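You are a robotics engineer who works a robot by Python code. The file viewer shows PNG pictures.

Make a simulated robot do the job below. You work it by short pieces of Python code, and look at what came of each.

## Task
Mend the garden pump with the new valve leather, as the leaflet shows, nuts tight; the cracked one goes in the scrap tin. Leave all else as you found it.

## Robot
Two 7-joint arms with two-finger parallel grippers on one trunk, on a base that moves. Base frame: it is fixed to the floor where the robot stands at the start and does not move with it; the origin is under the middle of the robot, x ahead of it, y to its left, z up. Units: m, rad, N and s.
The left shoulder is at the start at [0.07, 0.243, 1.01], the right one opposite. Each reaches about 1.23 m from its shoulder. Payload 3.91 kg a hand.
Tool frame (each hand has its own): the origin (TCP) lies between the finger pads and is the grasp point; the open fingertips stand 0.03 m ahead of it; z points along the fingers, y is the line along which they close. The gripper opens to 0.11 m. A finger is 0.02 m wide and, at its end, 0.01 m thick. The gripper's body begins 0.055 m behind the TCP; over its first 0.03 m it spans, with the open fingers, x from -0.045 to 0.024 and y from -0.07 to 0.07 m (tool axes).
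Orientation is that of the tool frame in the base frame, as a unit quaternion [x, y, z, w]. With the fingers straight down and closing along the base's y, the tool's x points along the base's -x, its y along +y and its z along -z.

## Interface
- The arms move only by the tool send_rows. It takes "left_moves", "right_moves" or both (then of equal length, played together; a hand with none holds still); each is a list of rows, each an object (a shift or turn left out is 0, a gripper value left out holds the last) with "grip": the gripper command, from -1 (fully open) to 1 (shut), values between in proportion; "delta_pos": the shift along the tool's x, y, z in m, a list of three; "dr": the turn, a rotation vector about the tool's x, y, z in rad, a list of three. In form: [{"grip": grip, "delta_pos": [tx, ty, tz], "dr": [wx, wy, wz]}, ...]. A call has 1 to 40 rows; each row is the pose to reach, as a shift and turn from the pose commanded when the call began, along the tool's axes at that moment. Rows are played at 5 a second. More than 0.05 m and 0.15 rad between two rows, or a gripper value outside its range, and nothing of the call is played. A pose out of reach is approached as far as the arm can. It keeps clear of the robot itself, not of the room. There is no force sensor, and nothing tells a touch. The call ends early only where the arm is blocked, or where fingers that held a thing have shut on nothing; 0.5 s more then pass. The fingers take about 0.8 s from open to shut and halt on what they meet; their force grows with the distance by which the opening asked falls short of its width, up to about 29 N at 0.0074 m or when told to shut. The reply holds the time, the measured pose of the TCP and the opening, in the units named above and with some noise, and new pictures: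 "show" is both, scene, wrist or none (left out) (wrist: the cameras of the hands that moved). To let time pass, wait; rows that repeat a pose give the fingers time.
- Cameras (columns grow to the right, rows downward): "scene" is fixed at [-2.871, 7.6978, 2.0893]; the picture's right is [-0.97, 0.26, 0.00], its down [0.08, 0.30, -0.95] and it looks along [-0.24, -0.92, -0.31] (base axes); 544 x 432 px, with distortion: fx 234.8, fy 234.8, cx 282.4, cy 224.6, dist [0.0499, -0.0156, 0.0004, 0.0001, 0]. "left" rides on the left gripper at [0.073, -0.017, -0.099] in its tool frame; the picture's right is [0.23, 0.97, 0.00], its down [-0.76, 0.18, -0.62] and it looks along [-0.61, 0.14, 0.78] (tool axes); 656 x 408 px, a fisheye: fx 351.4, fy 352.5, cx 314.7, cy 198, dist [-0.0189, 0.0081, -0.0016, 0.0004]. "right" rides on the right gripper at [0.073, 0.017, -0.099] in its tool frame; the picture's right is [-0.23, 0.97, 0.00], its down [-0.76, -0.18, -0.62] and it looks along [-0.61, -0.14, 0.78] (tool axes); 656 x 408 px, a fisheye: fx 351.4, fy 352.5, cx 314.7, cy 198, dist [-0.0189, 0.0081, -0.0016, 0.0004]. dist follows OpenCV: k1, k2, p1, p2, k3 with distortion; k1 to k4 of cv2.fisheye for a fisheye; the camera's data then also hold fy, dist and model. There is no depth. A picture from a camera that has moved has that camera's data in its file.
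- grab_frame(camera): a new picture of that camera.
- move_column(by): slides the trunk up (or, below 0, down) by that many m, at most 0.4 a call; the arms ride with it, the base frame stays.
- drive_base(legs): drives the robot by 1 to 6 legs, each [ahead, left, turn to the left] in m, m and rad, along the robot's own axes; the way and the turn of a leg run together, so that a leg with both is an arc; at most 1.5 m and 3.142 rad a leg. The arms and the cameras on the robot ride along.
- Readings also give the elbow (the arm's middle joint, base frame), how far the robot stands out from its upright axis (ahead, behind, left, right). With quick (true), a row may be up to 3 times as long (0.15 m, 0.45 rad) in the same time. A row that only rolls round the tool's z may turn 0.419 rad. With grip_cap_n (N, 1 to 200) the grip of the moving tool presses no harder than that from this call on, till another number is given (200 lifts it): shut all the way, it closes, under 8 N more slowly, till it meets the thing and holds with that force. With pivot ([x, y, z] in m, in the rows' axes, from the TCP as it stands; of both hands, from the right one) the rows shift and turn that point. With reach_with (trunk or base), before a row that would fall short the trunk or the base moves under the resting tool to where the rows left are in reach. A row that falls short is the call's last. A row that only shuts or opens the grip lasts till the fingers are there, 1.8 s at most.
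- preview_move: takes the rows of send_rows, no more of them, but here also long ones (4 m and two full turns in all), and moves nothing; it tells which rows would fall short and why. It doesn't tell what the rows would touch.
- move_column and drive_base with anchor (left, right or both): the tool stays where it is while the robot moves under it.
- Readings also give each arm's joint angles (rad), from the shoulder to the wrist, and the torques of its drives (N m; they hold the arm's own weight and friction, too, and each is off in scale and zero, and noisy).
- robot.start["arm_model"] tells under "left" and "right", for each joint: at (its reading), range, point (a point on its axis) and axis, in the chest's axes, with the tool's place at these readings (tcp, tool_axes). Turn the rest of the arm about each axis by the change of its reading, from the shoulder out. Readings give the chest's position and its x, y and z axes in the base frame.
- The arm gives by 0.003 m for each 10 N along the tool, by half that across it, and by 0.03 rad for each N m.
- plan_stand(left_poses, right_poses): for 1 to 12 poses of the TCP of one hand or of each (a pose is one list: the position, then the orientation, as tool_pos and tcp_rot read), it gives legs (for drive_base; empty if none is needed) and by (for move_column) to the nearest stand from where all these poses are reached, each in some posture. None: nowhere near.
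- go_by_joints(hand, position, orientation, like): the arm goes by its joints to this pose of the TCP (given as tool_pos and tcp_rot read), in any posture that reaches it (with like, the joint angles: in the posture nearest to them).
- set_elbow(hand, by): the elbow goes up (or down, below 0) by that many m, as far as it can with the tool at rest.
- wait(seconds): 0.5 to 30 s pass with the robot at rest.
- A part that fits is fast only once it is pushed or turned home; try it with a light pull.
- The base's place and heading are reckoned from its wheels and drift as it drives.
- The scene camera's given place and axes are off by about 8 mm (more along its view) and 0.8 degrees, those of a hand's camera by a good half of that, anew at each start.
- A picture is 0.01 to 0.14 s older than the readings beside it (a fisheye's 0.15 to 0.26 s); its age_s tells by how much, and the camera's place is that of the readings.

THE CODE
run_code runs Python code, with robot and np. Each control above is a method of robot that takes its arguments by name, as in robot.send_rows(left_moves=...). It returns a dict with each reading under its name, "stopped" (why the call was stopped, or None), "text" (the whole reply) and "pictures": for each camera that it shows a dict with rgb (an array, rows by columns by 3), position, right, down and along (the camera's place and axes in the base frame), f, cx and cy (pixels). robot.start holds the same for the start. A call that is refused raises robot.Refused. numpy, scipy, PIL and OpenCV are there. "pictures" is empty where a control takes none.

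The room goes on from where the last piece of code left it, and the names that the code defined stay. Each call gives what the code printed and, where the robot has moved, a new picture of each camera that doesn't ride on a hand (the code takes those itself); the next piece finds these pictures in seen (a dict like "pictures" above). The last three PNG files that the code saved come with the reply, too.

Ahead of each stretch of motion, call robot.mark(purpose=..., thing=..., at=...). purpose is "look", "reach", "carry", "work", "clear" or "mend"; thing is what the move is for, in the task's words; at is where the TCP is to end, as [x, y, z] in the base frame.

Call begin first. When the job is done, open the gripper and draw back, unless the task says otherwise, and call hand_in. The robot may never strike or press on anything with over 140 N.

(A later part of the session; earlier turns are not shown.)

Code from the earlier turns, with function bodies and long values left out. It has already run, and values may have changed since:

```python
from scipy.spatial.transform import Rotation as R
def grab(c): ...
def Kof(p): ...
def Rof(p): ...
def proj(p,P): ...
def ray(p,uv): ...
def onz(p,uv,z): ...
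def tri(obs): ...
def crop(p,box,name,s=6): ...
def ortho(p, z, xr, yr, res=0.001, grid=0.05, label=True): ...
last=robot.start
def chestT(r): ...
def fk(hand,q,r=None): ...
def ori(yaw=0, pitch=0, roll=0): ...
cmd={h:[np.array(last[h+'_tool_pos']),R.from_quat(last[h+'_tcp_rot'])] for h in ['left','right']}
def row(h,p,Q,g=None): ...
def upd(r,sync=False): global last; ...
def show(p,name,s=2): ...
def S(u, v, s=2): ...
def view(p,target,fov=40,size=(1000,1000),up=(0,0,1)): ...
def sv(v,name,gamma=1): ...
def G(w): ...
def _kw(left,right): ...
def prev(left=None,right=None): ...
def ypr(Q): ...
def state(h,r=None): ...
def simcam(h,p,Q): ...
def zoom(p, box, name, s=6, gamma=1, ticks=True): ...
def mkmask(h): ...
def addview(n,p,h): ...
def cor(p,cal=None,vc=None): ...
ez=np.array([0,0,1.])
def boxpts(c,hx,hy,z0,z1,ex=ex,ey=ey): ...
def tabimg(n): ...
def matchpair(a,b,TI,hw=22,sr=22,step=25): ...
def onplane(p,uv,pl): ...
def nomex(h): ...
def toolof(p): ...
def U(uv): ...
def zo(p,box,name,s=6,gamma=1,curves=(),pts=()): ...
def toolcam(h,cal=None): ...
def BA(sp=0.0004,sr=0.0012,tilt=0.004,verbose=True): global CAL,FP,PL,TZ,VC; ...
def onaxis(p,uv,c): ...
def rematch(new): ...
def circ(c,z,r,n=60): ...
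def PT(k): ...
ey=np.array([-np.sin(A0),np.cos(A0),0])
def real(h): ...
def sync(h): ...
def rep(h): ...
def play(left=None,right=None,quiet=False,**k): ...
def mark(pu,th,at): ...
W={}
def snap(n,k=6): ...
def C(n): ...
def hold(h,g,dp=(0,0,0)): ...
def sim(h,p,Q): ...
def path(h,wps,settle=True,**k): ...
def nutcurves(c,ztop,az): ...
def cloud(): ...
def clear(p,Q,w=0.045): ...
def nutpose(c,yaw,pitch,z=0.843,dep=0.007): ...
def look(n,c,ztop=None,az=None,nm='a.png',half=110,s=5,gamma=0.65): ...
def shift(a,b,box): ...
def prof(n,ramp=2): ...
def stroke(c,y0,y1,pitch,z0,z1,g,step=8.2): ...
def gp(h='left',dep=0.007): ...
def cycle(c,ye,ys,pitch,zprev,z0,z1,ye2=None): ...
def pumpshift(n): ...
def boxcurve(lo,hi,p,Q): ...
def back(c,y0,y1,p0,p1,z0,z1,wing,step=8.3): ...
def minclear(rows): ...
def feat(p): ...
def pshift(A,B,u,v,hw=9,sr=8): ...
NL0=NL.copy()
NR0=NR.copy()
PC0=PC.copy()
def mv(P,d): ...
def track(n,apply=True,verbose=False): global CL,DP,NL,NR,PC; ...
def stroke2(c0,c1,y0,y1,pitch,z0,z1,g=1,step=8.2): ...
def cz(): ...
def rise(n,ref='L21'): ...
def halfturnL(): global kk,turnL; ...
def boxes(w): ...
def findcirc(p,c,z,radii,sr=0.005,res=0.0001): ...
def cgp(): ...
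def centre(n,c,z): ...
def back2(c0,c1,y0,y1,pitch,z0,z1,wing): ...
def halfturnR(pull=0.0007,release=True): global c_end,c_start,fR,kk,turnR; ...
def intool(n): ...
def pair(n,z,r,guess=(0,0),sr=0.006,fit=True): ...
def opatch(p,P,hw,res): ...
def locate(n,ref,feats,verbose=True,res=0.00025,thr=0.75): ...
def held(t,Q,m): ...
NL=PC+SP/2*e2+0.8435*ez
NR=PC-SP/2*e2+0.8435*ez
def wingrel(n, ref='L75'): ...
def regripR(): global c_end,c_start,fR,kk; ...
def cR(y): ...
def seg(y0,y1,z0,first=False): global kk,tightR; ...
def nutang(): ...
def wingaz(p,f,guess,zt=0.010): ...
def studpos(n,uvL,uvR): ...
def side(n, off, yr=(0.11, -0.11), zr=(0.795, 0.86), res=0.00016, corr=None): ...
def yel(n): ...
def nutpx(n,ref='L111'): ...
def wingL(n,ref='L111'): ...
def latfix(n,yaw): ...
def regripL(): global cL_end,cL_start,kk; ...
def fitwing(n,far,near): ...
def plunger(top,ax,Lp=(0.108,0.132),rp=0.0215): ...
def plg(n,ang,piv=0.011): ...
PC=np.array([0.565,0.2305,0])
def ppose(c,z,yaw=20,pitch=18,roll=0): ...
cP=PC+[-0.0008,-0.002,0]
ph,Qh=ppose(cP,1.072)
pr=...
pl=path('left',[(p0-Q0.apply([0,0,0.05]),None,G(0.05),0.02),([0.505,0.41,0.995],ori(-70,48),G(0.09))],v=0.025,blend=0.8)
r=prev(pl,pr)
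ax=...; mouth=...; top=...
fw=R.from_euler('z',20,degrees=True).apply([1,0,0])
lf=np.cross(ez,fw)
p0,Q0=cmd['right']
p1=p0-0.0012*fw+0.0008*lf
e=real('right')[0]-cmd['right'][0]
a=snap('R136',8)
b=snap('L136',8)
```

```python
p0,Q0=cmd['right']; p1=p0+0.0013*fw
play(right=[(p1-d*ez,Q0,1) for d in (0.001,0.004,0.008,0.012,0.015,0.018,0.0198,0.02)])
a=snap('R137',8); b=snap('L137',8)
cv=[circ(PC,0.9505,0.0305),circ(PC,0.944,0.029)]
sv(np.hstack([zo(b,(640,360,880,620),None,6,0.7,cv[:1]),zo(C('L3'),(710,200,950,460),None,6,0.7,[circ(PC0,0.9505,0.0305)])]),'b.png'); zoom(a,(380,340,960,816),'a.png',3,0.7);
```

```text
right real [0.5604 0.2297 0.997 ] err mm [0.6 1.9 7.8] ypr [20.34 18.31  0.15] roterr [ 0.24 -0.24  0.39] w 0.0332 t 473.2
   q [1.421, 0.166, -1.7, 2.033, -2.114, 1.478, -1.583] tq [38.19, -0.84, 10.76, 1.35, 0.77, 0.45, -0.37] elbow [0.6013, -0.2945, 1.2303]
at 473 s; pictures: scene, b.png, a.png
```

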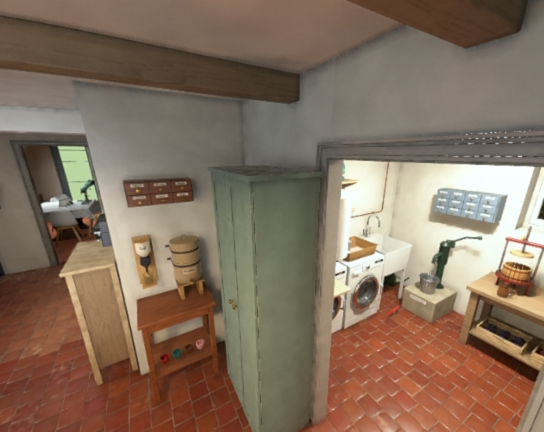

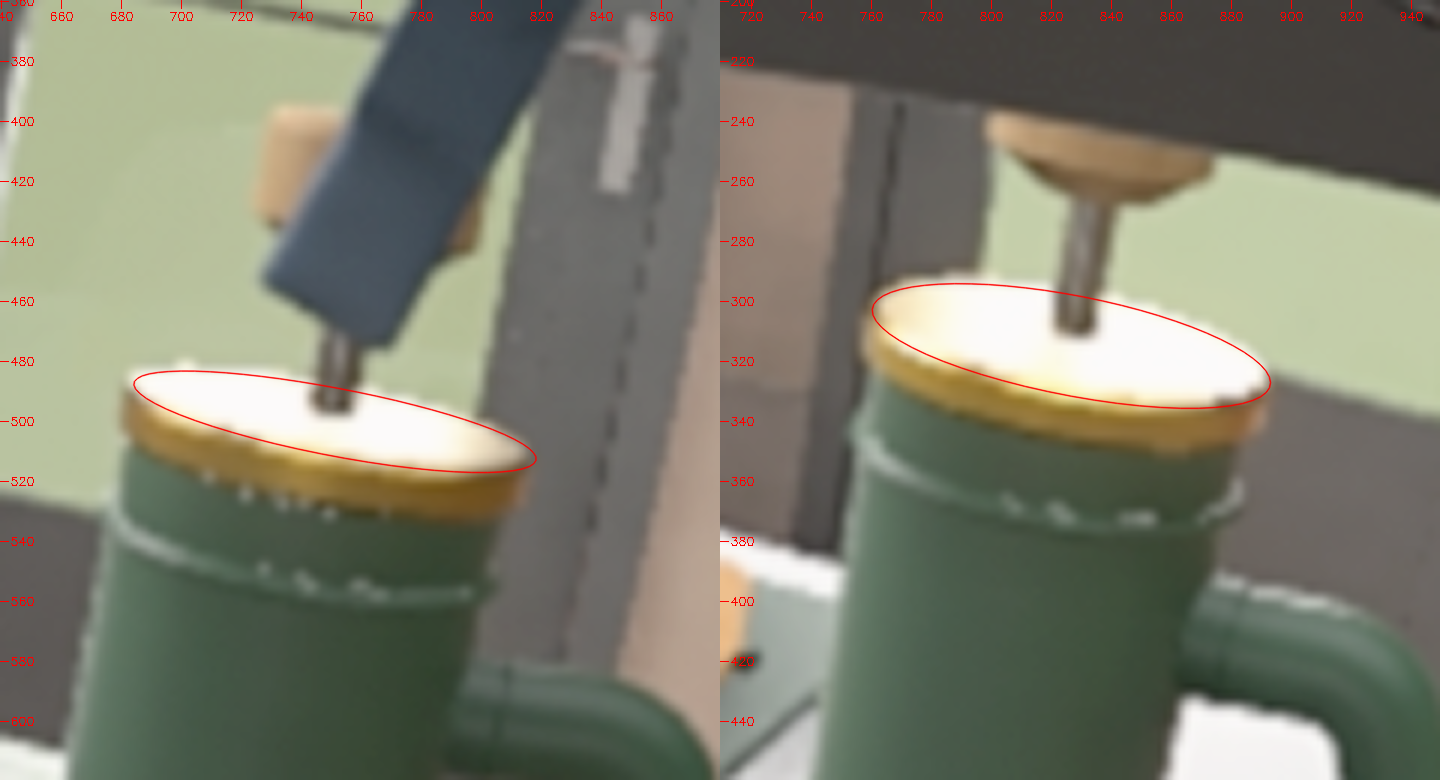

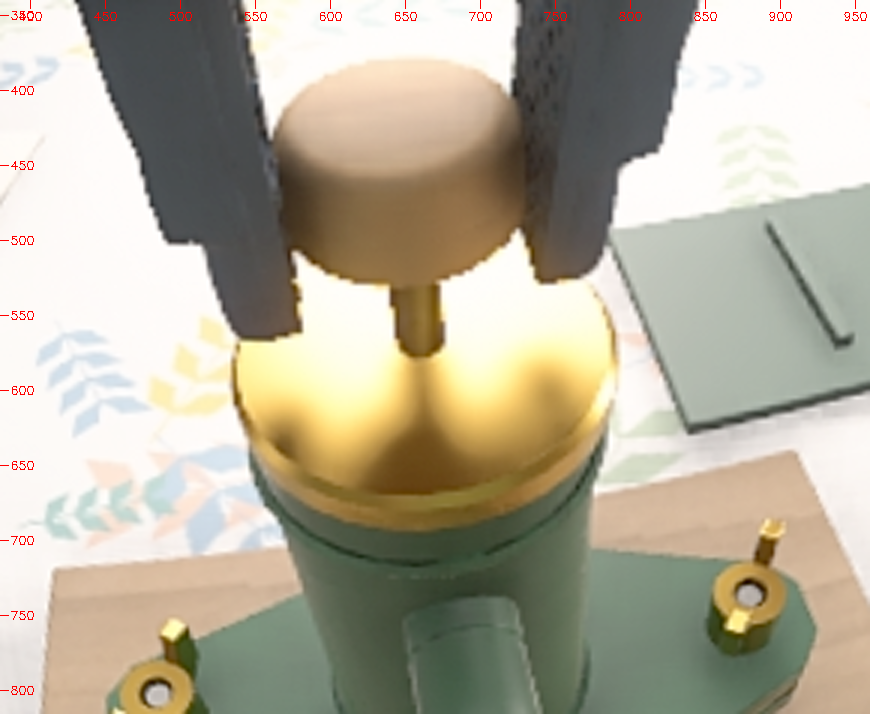

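```python
A,B=feat(W['R4']),feat(W['R5']); print('at first grip: cap',pshift(A,B,600,640,14),'spout',pshift(A,B,690,700,14),'nut',pshift(A,B,478,707,14))
pP,Q0=cmd['right']
play(right=[(pP+d*ez,Q0,1) for d in (0.004,0.008,0.0094,0.0095)])
a=snap('R138',8); b=snap('L138',8)
A,B=feat(W['L137']),feat(W['L138']); print('cap',pshift(A,B,750,490,10),pshift(A,B,690,490,8),'barrel',pshift(A,B,685,540,8),pshift(A,B,865,665,10))
sv(np.hstack([zoom(W[n],(640,360,880,620),None,6,0.7) for n in ('L137','L138')]),'b.png')
```

```text
at first grip: cap (array([-0.9371,  1.0391]), 0.8704515695571899) spout (array([-2.8636, -0.0561]), 0.8656923770904541) nut (array([-2.2065, -0.3396]), 0.9504199624061584)
right real [0.56   0.2278 1.0003] err mm [0.2 0.  1.6] ypr [20.38 18.05  0.28] roterr [0.27 0.05 0.47] w 0.0332 t 474.4
   q [1.415, 0.168, -1.688, 2.037, -2.112, 1.491, -1.587] tq [47.99, -0.54, 21.14, 3.06, -0.27, 0.65, -0.26] elbow [0.6041, -0.298, 1.2276]
cap (array([ 0.9395, -4.1531]), 0.964324414730072) (array([ 0.6885, -4.2085]), 0.965840756893158) barrel (array([0.1673, 0.0308]), 0.9829260110855103) (array([0.2176, 0.0407]), 0.9860458374023438)
at 474 s; pictures: scene, b.png
```

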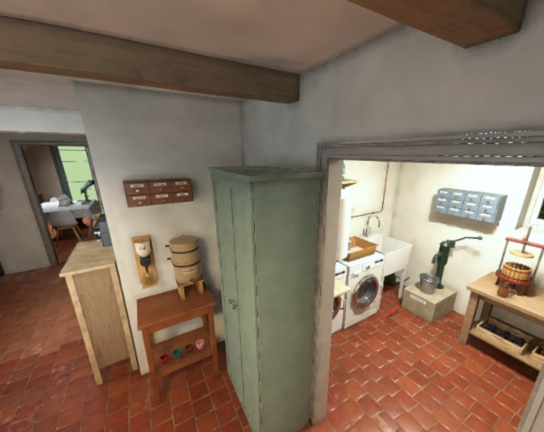

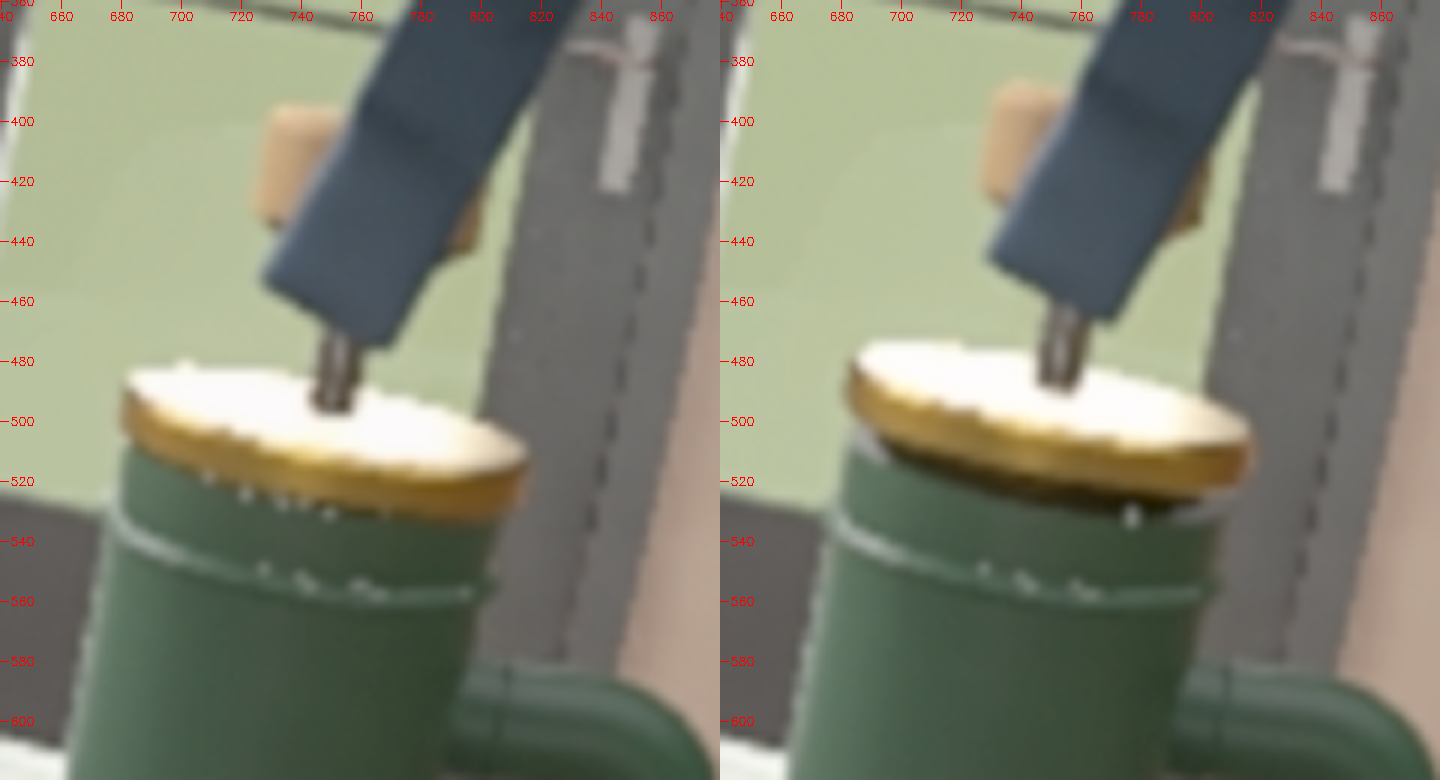

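```python
pts={'spout':(160,420),'rim':(160,360),'foot':(290,480),'flange R':(365,465),'stud':(342,470),'board':(412,655),'boardL':(156,620),'bolt':(308,565)}
for a,b in [('R47','R49'),('R49','R50'),('R50','R69'),('R69','R70'),('R70','R71'),('R71','R105')]:
    A,B=feat(W[a]),feat(W[b]); print(a,b,{k:tuple(float(v) for v in pshift(A,B,*u,7)[0].round(1)) for k,u in pts.items()})
pts={'crack1':(310,481),'crack2':(270,520),'crack3':(225,510),'edge':(378,475),'board':(412,655),'boardL':(156,620)}
for a,b in [('R52','R55'),('R55','R56'),('R64','R66')]:
    A,B=feat(W[a]),feat(W[b]); print(a,b,{k:tuple(float(v) for v in pshift(A,B,*u,5)[0].round(1)) for k,u in pts.items()})
A,B=feat(W['L55']),feat(W['L56']); print('old leather at grip',{k:pshift(A,B,*u,12)[0].round(1) for k,u in {'crack':(745,640),'crackL':(480,520),'studL':(378,385),'studR':(1055,520),'bolt':(808,735),'bolt2':(505,665)}.items()})
sv(np.vstack([np.hstack([zoom(W[n],b,None,5,0.6) for n in ('L55','L56','L64','L65')]) for b in ((330,340,470,490),(960,470,1100,620))]),'a.png')
sv(np.vstack([np.hstack([zoom(W[n],b,None,7,0.6) for n in ('L49','L50','L69','L70')]) for b in ((410,500,510,600),(890,600,990,700))]),'b.png')
```

```text
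R47 R49 {'spout': (-0.6, 0.0), 'rim': (7.3, 7.6), 'foot': (0.2, -0.7), 'flange R': (0.0, -0.2), 'stud': (-0.3, -0.1), 'board': (-0.2, -0.1), 'boardL': (-0.1, 0.0), 'bolt': (-0.1, -0.3)}
R49 R50 {'spout': (0.0, -0.0), 'rim': (0.3, -0.1), 'foot': (0.0, -0.0), 'flange R': (-0.0, -0.0), 'stud': (-0.1, 0.0), 'board': (-0.1, 0.0), 'boardL': (-0.0, 0.0), 'bolt': (-0.1, -0.0)}
R50 R69 {'spout': (0.2, -0.1), 'rim': (0.4, -0.3), 'foot': (0.1, -0.1), 'flange R': (0.1, -0.3), 'stud': (0.0, -0.1), 'board': (0.0, -0.1), 'boardL': (0.2, -0.1), 'bolt': (0.0, -0.2)}
R69 R70 {'spout': (-0.1, -0.0), 'rim': (-0.4, 0.0), 'foot': (-0.0, -0.0), 'flange R': (-0.1, -0.0), 'stud': (-0.0, 0.1), 'board': (-0.1, 0.1), 'boardL': (-0.1, 0.1), 'bolt': (-0.0, 0.0)}
R70 R71 {'spout': (0.1, 0.2), 'rim': (8.0, -3.0), 'foot': (-0.8, 1.2), 'flange R': (-0.2, 0.5), 'stud': (-0.1, 0.6), 'board': (-0.1, 0.3), 'boardL': (-0.1, 0.3), 'bolt': (-0.2, 0.6)}
R71 R105 {'spout': (0.9, -0.9), 'rim': (0.4, -0.7), 'foot': (-0.0, -0.0), 'flange R': (1.1, -0.2), 'stud': (0.1, -3.0), 'board': (0.5, -0.3), 'boardL': (0.1, -0.5), 'bolt': (0.8, -0.8)}
R52 R55 {'crack1': (8.0, -8.0), 'crack2': (-0.1, -0.1), 'crack3': (-0.1, -0.3), 'edge': (-0.0, 0.0), 'board': (-0.1, -0.2), 'boardL': (-0.0, -0.2)}
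R55 R56 {'crack1': (-6.1, 2.6), 'crack2': (0.8, -0.1), 'crack3': (0.3, 0.2), 'edge': (0.3, -0.0), 'board': (0.2, -0.1), 'boardL': (0.0, -0.1)}
R64 R66 {'crack1': (0.3, -0.5), 'crack2': (2.3, -1.0), 'crack3': (-0.2, -0.4), 'edge': (-0.2, -0.4), 'board': (-0.3, -0.1), 'boardL': (-0.2, 0.3)}
old leather at grip {'crack': array([ 3.9, -0.4]), 'crackL': array([ 2.1, -1. ]), 'studL': array([ 0.7, -1.5]), 'studR': array([ 5.1, -0.3]), 'bolt': array([2.9, 1.1]), 'bolt2': array([1.3, 0.4])}
at 474 s; pictures: a.png, b.png
```

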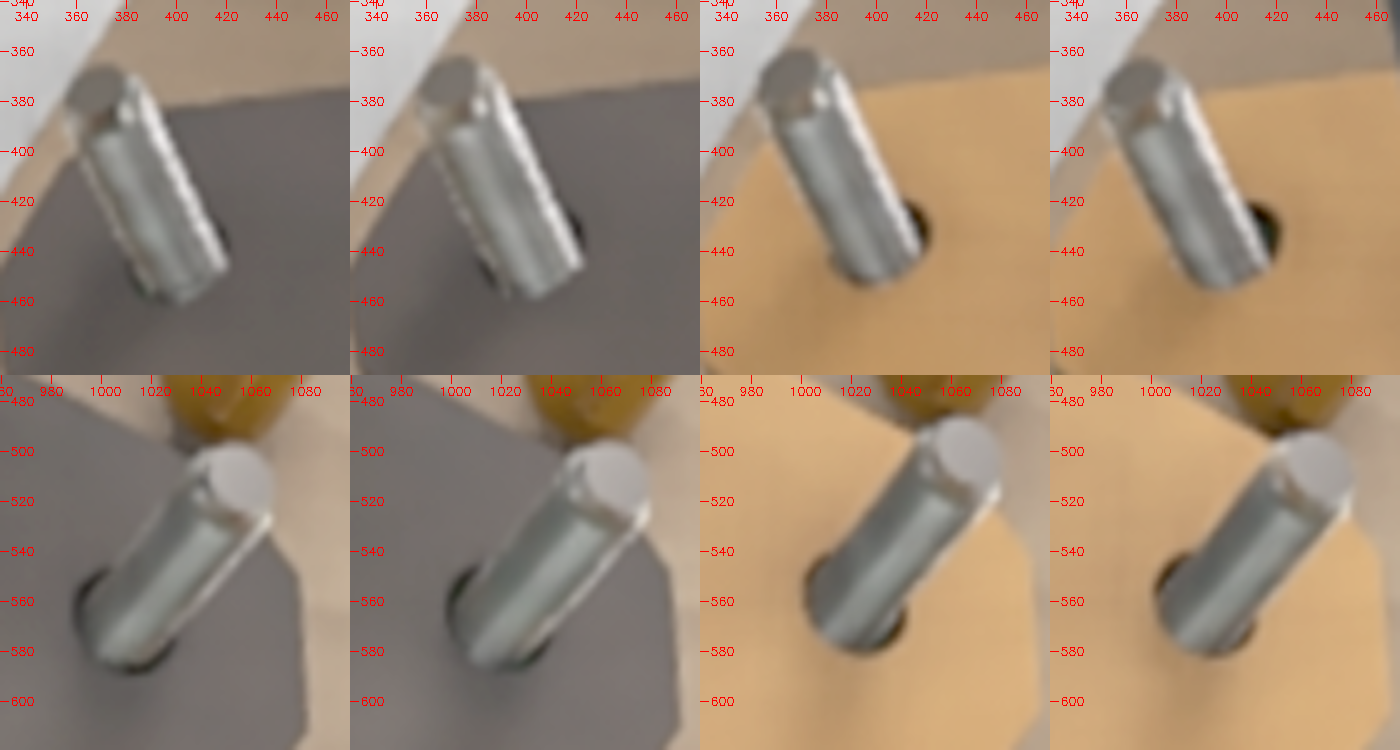

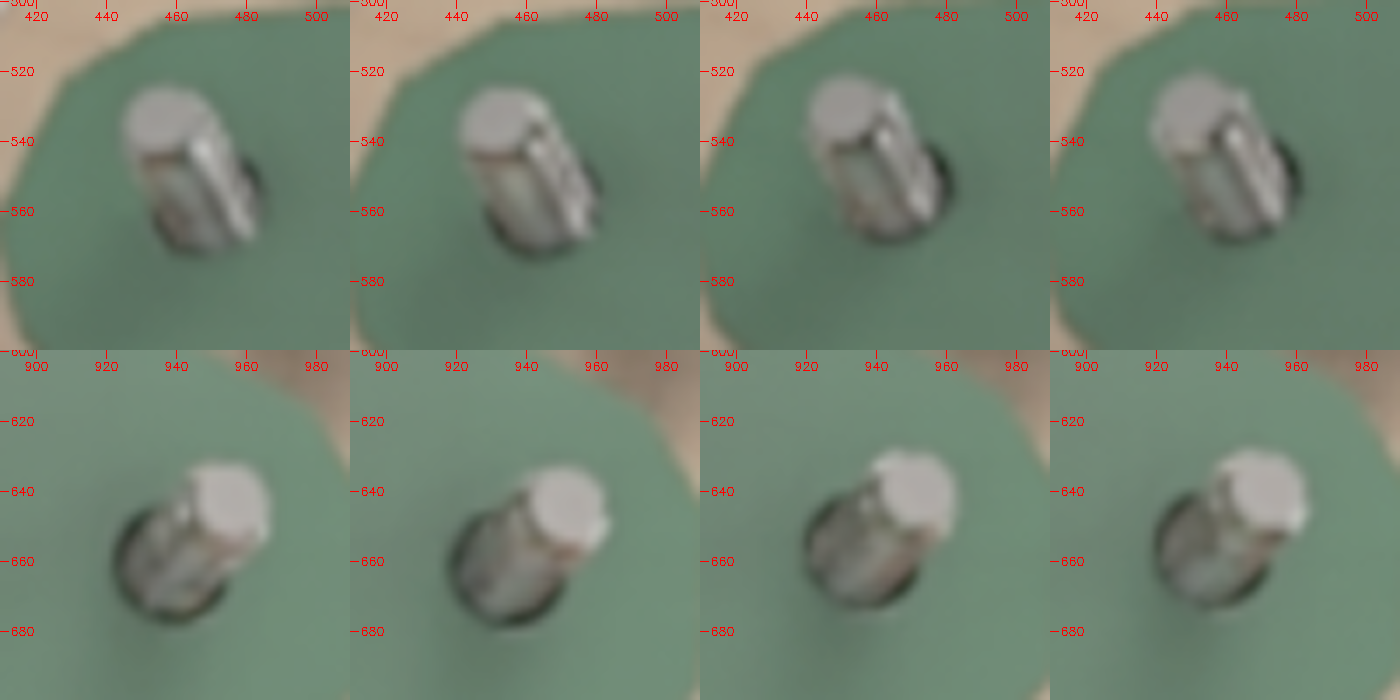

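```python
p0,Q0=cmd['right']; zseat=p0[2]-0.0036
mark('work','plunger of the garden pump',[p0[0],p0[1],zseat])
def pz(h): return (np.array([p0[0],p0[1],zseat+h])-0.0011*fw*np.clip(h/0.06,0,1),Q0,1)
play(right=[pz(h) for h in (0.01,0.022,0.038,0.055,0.07,0.081,0.086,0.085,0.081,0.076,0.07,0.064)])
e=real('right')[0]-cmd['right'][0]
if e[2]<0.0045 and not last['stopped']:
    play(right=[pz(h) for h in (0.056,0.045,0.033,0.022,0.014,0.009,0.004,0.0,-0.004,-0.007,-0.009,-0.01)])
a=snap('R139',8); b=snap('L139',8)
A,B=feat(W['L137']),feat(W['L139']); print('cap',pshift(A,B,750,490,10),pshift(A,B,690,490,8),pshift(A,B,805,515,8),'barrel',pshift(A,B,685,540,8),pshift(A,B,865,665,10))
sv(np.hstack([zoom(W[n],(640,360,880,620),None,6,0.7) for n in ('L137','L139')]),'b.png')
```

```text
right real [0.5607 0.2294 1.0599] err mm [2.  2.  0.8] ypr [20.41 17.96  0.09] roterr [0.07 0.06 0.44] w 0.0332 t 477.1
   q [1.48, 0.168, -1.625, 2.061, -2.019, 1.534, -1.588] tq [49.4, 0.78, 21.49, 3.09, -0.61, 0.39, -0.45] elbow [0.6051, -0.2966, 1.2678]
right real [0.5603 0.2304 0.9966] err mm [ 0.5  2.6 11.5] ypr [20.27 18.47  0.11] roterr [ 0.26 -0.41  0.31] w 0.0332 t 479.7
   q [1.415, 0.164, -1.696, 2.032, -2.121, 1.485, -1.583] tq [32.77, 0.07, 8.01, 1.8, 1.63, 0.39, -0.27] elbow [0.602, -0.2921, 1.2274]
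cap (array([0.2157, 0.0091]), 0.980907678604126) (array([ 0.271 , -0.0291]), 0.978585958480835) (array([ 0.1562, -0.0304]), 0.9906690716743469) barrel (array([-0.0866, -0.118 ]), 0.9866266846656799) (array([-0.0053, -0.0132]), 0.999438464641571)
at 480 s; pictures: scene, b.png
```

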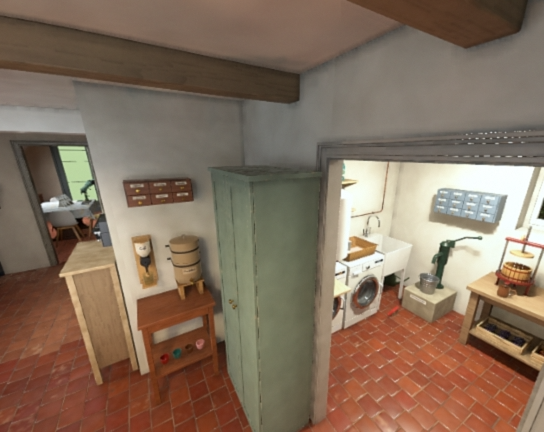

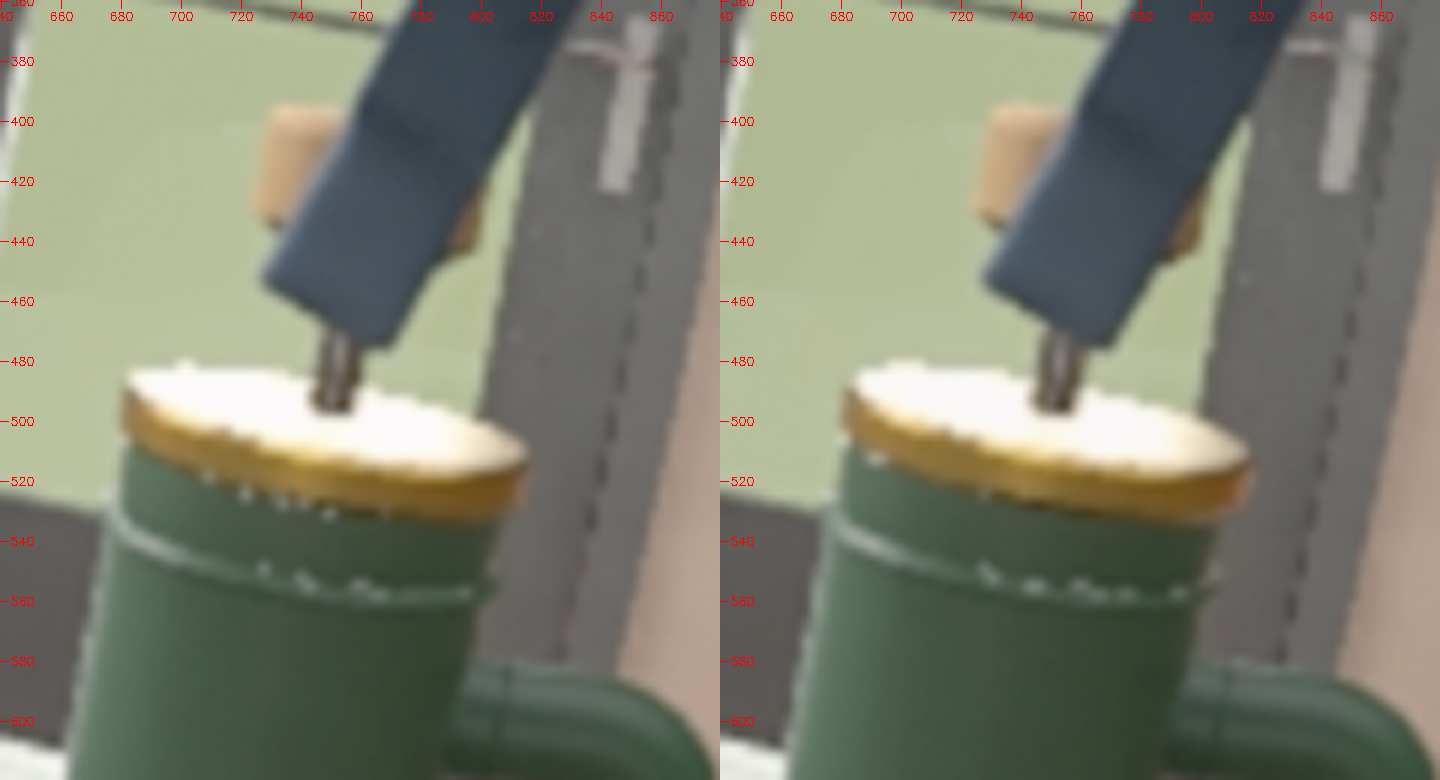

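```python
END=np.array([0.485,0.13,1.13])
mark('clear','plunger of the garden pump',END)
x=pz(-0.002); play(right=[pz(-0.005),x,(x[0],x[1],G(0.07))],quiet=True)
p1,Q1=cmd['right']
pr=path('right',[(p1-Q1.apply([0,0,0.06]),None,G(0.08),0.02),(END,ori(18,2),-1)],v=0.03,blend=0.8)
pl=path('left',[([0.49,0.46,1.05],ori(-70,30),-1)],v=0.02,blend=1,nmin=len(pr)-1)
r=prev(pl,pr)
if 'short' not in r['text']:
    play(pl,pr); a=snap('R140',8); b=snap('L140',8); show(a,'a.png'); show(b,'b.png')
    sv(np.hstack([ortho(C(n),0.779,(0.36,0.9),(-0.08,0.68),0.001,0.1) for n in ('R3','R140')]),'c.png')
    print(findcirc(a,NL,0.8435,(0.0037,0.009)),findcirc(a,NR,0.8435,(0.0037,0.009)),NL0,NR0)
```

```text
every row is in reach
left real [0.4882 0.4624 1.0509] err mm [-1.8  2.4  0.9] ypr [-69.91  30.16  -0.05] roterr [-0.16 -0.01  0.07] w 0.1086 t 484.1
   q [0.88, 1.768, -1.161, 2.342, 1.827, -0.871, -0.784] tq [7.07, 39.35, 19.06, 0.67, 0.07, 0.27, -0.19] elbow [0.0209, 0.7792, 1.3734]
right real [0.4854 0.1311 1.1309] err mm [0.4 1.1 0.9] ypr [18.27  1.99 -0.38] roterr [-0.37 -0.11  0.26] w 0.1102 t 484.1
   q [1.504, 0.302, -1.482, 2.239, -1.634, 1.663, -1.529] tq [44.07, 1.49, 18.9, 0.0, -0.17, 0.56, -0.25] elbow [0.5971, -0.3679, 1.2855]
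(array([0.5464, 0.3009, 0.8435]), 0.596437931060791) (array([0.5869, 0.1634, 0.8435]), 0.5164576768875122) [0.5458 0.2949 0.8435] [0.5859 0.1569 0.8435]
at 484 s; pictures: scene, a.png, b.png, c.png
```

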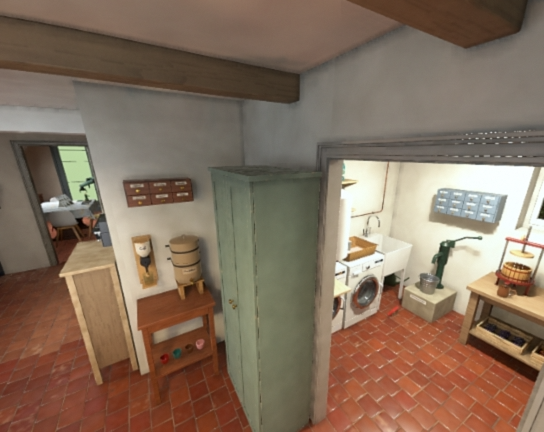

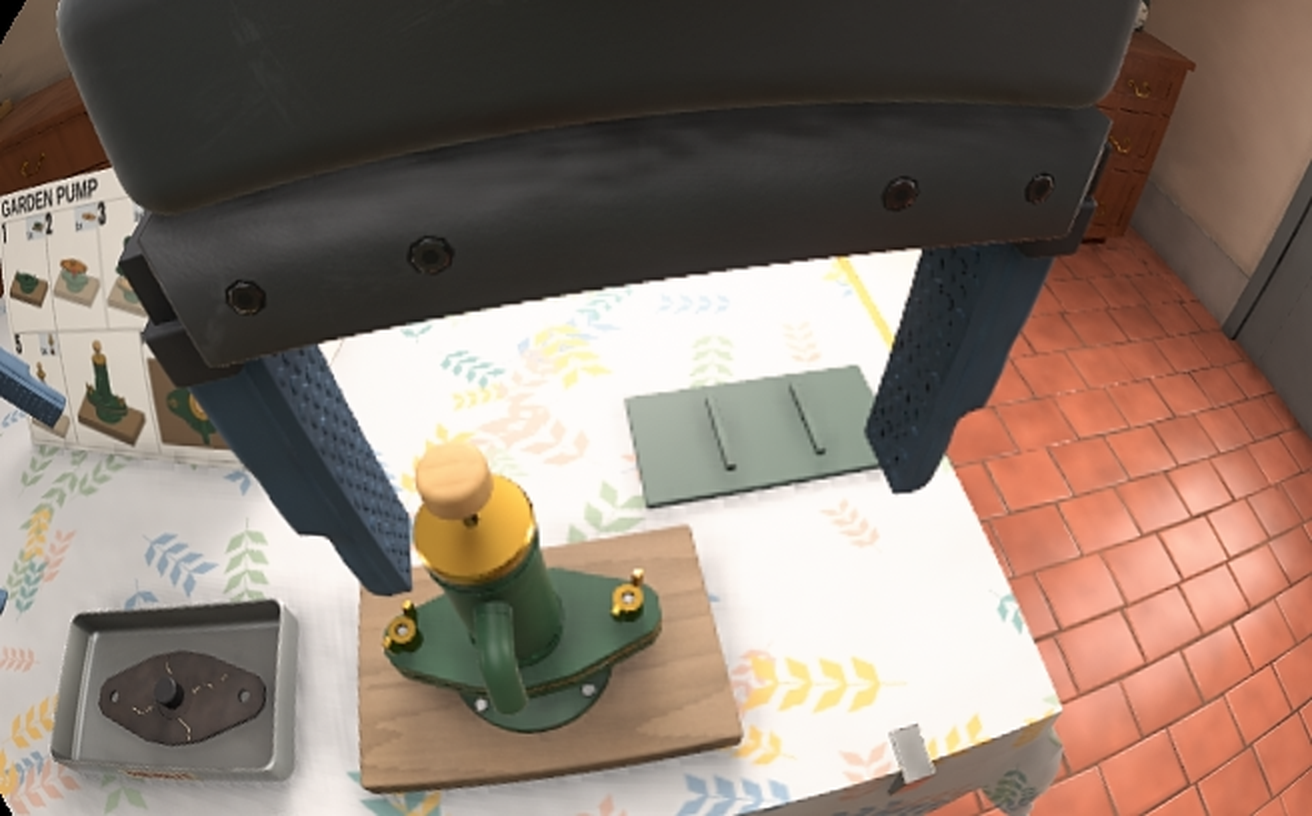

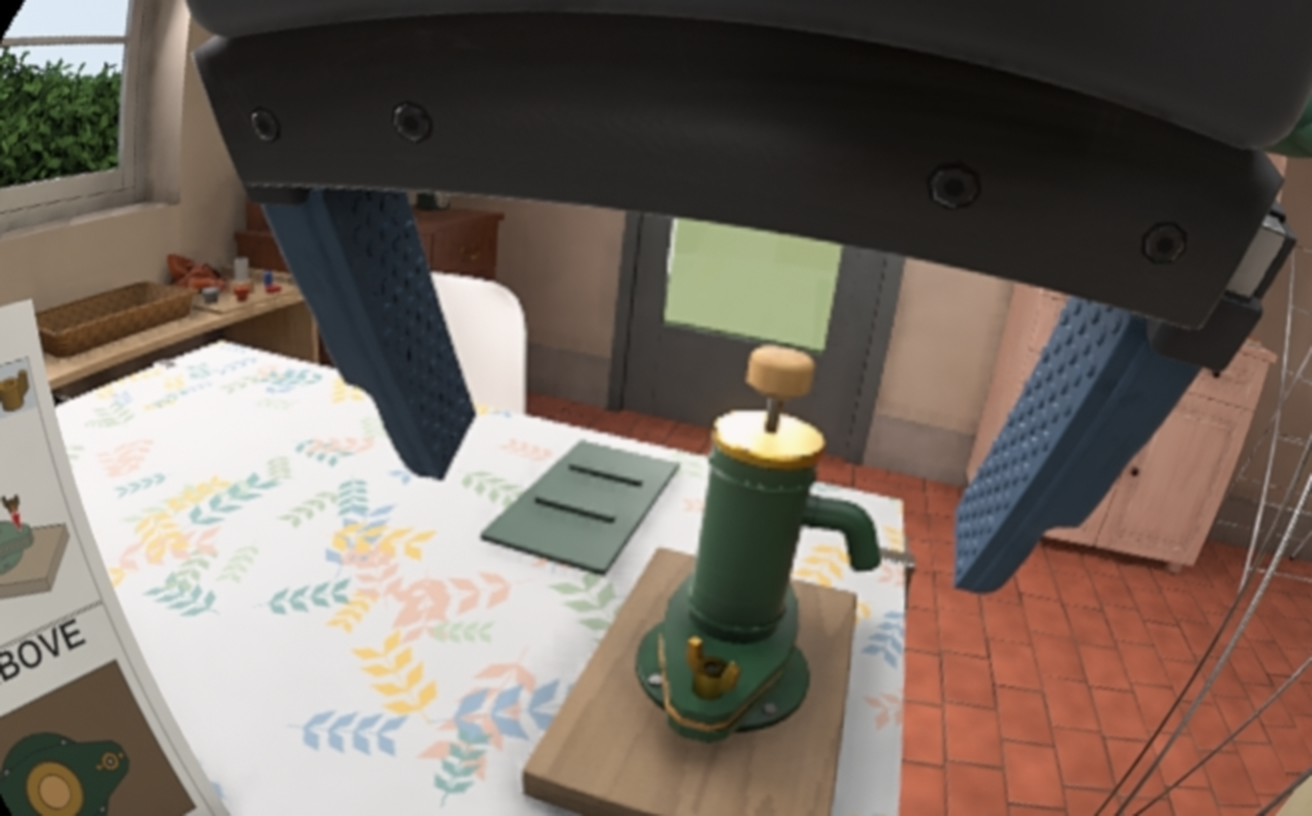

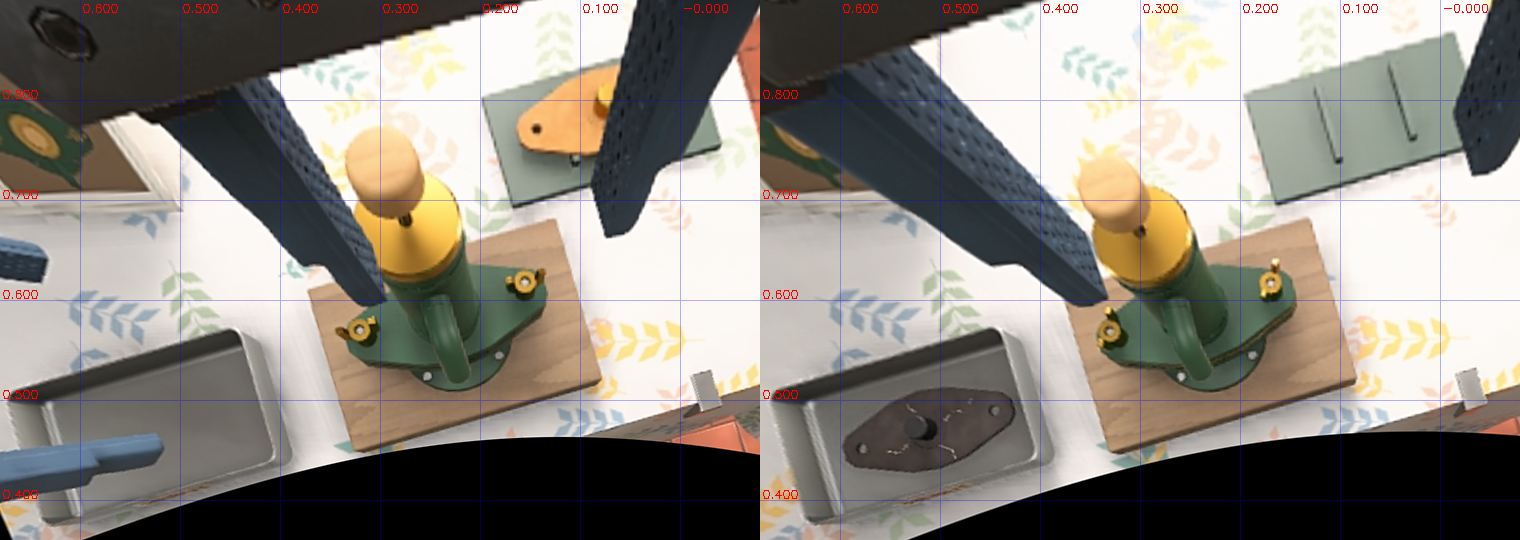

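Request:
hand_in()

```text
Handed in.
```

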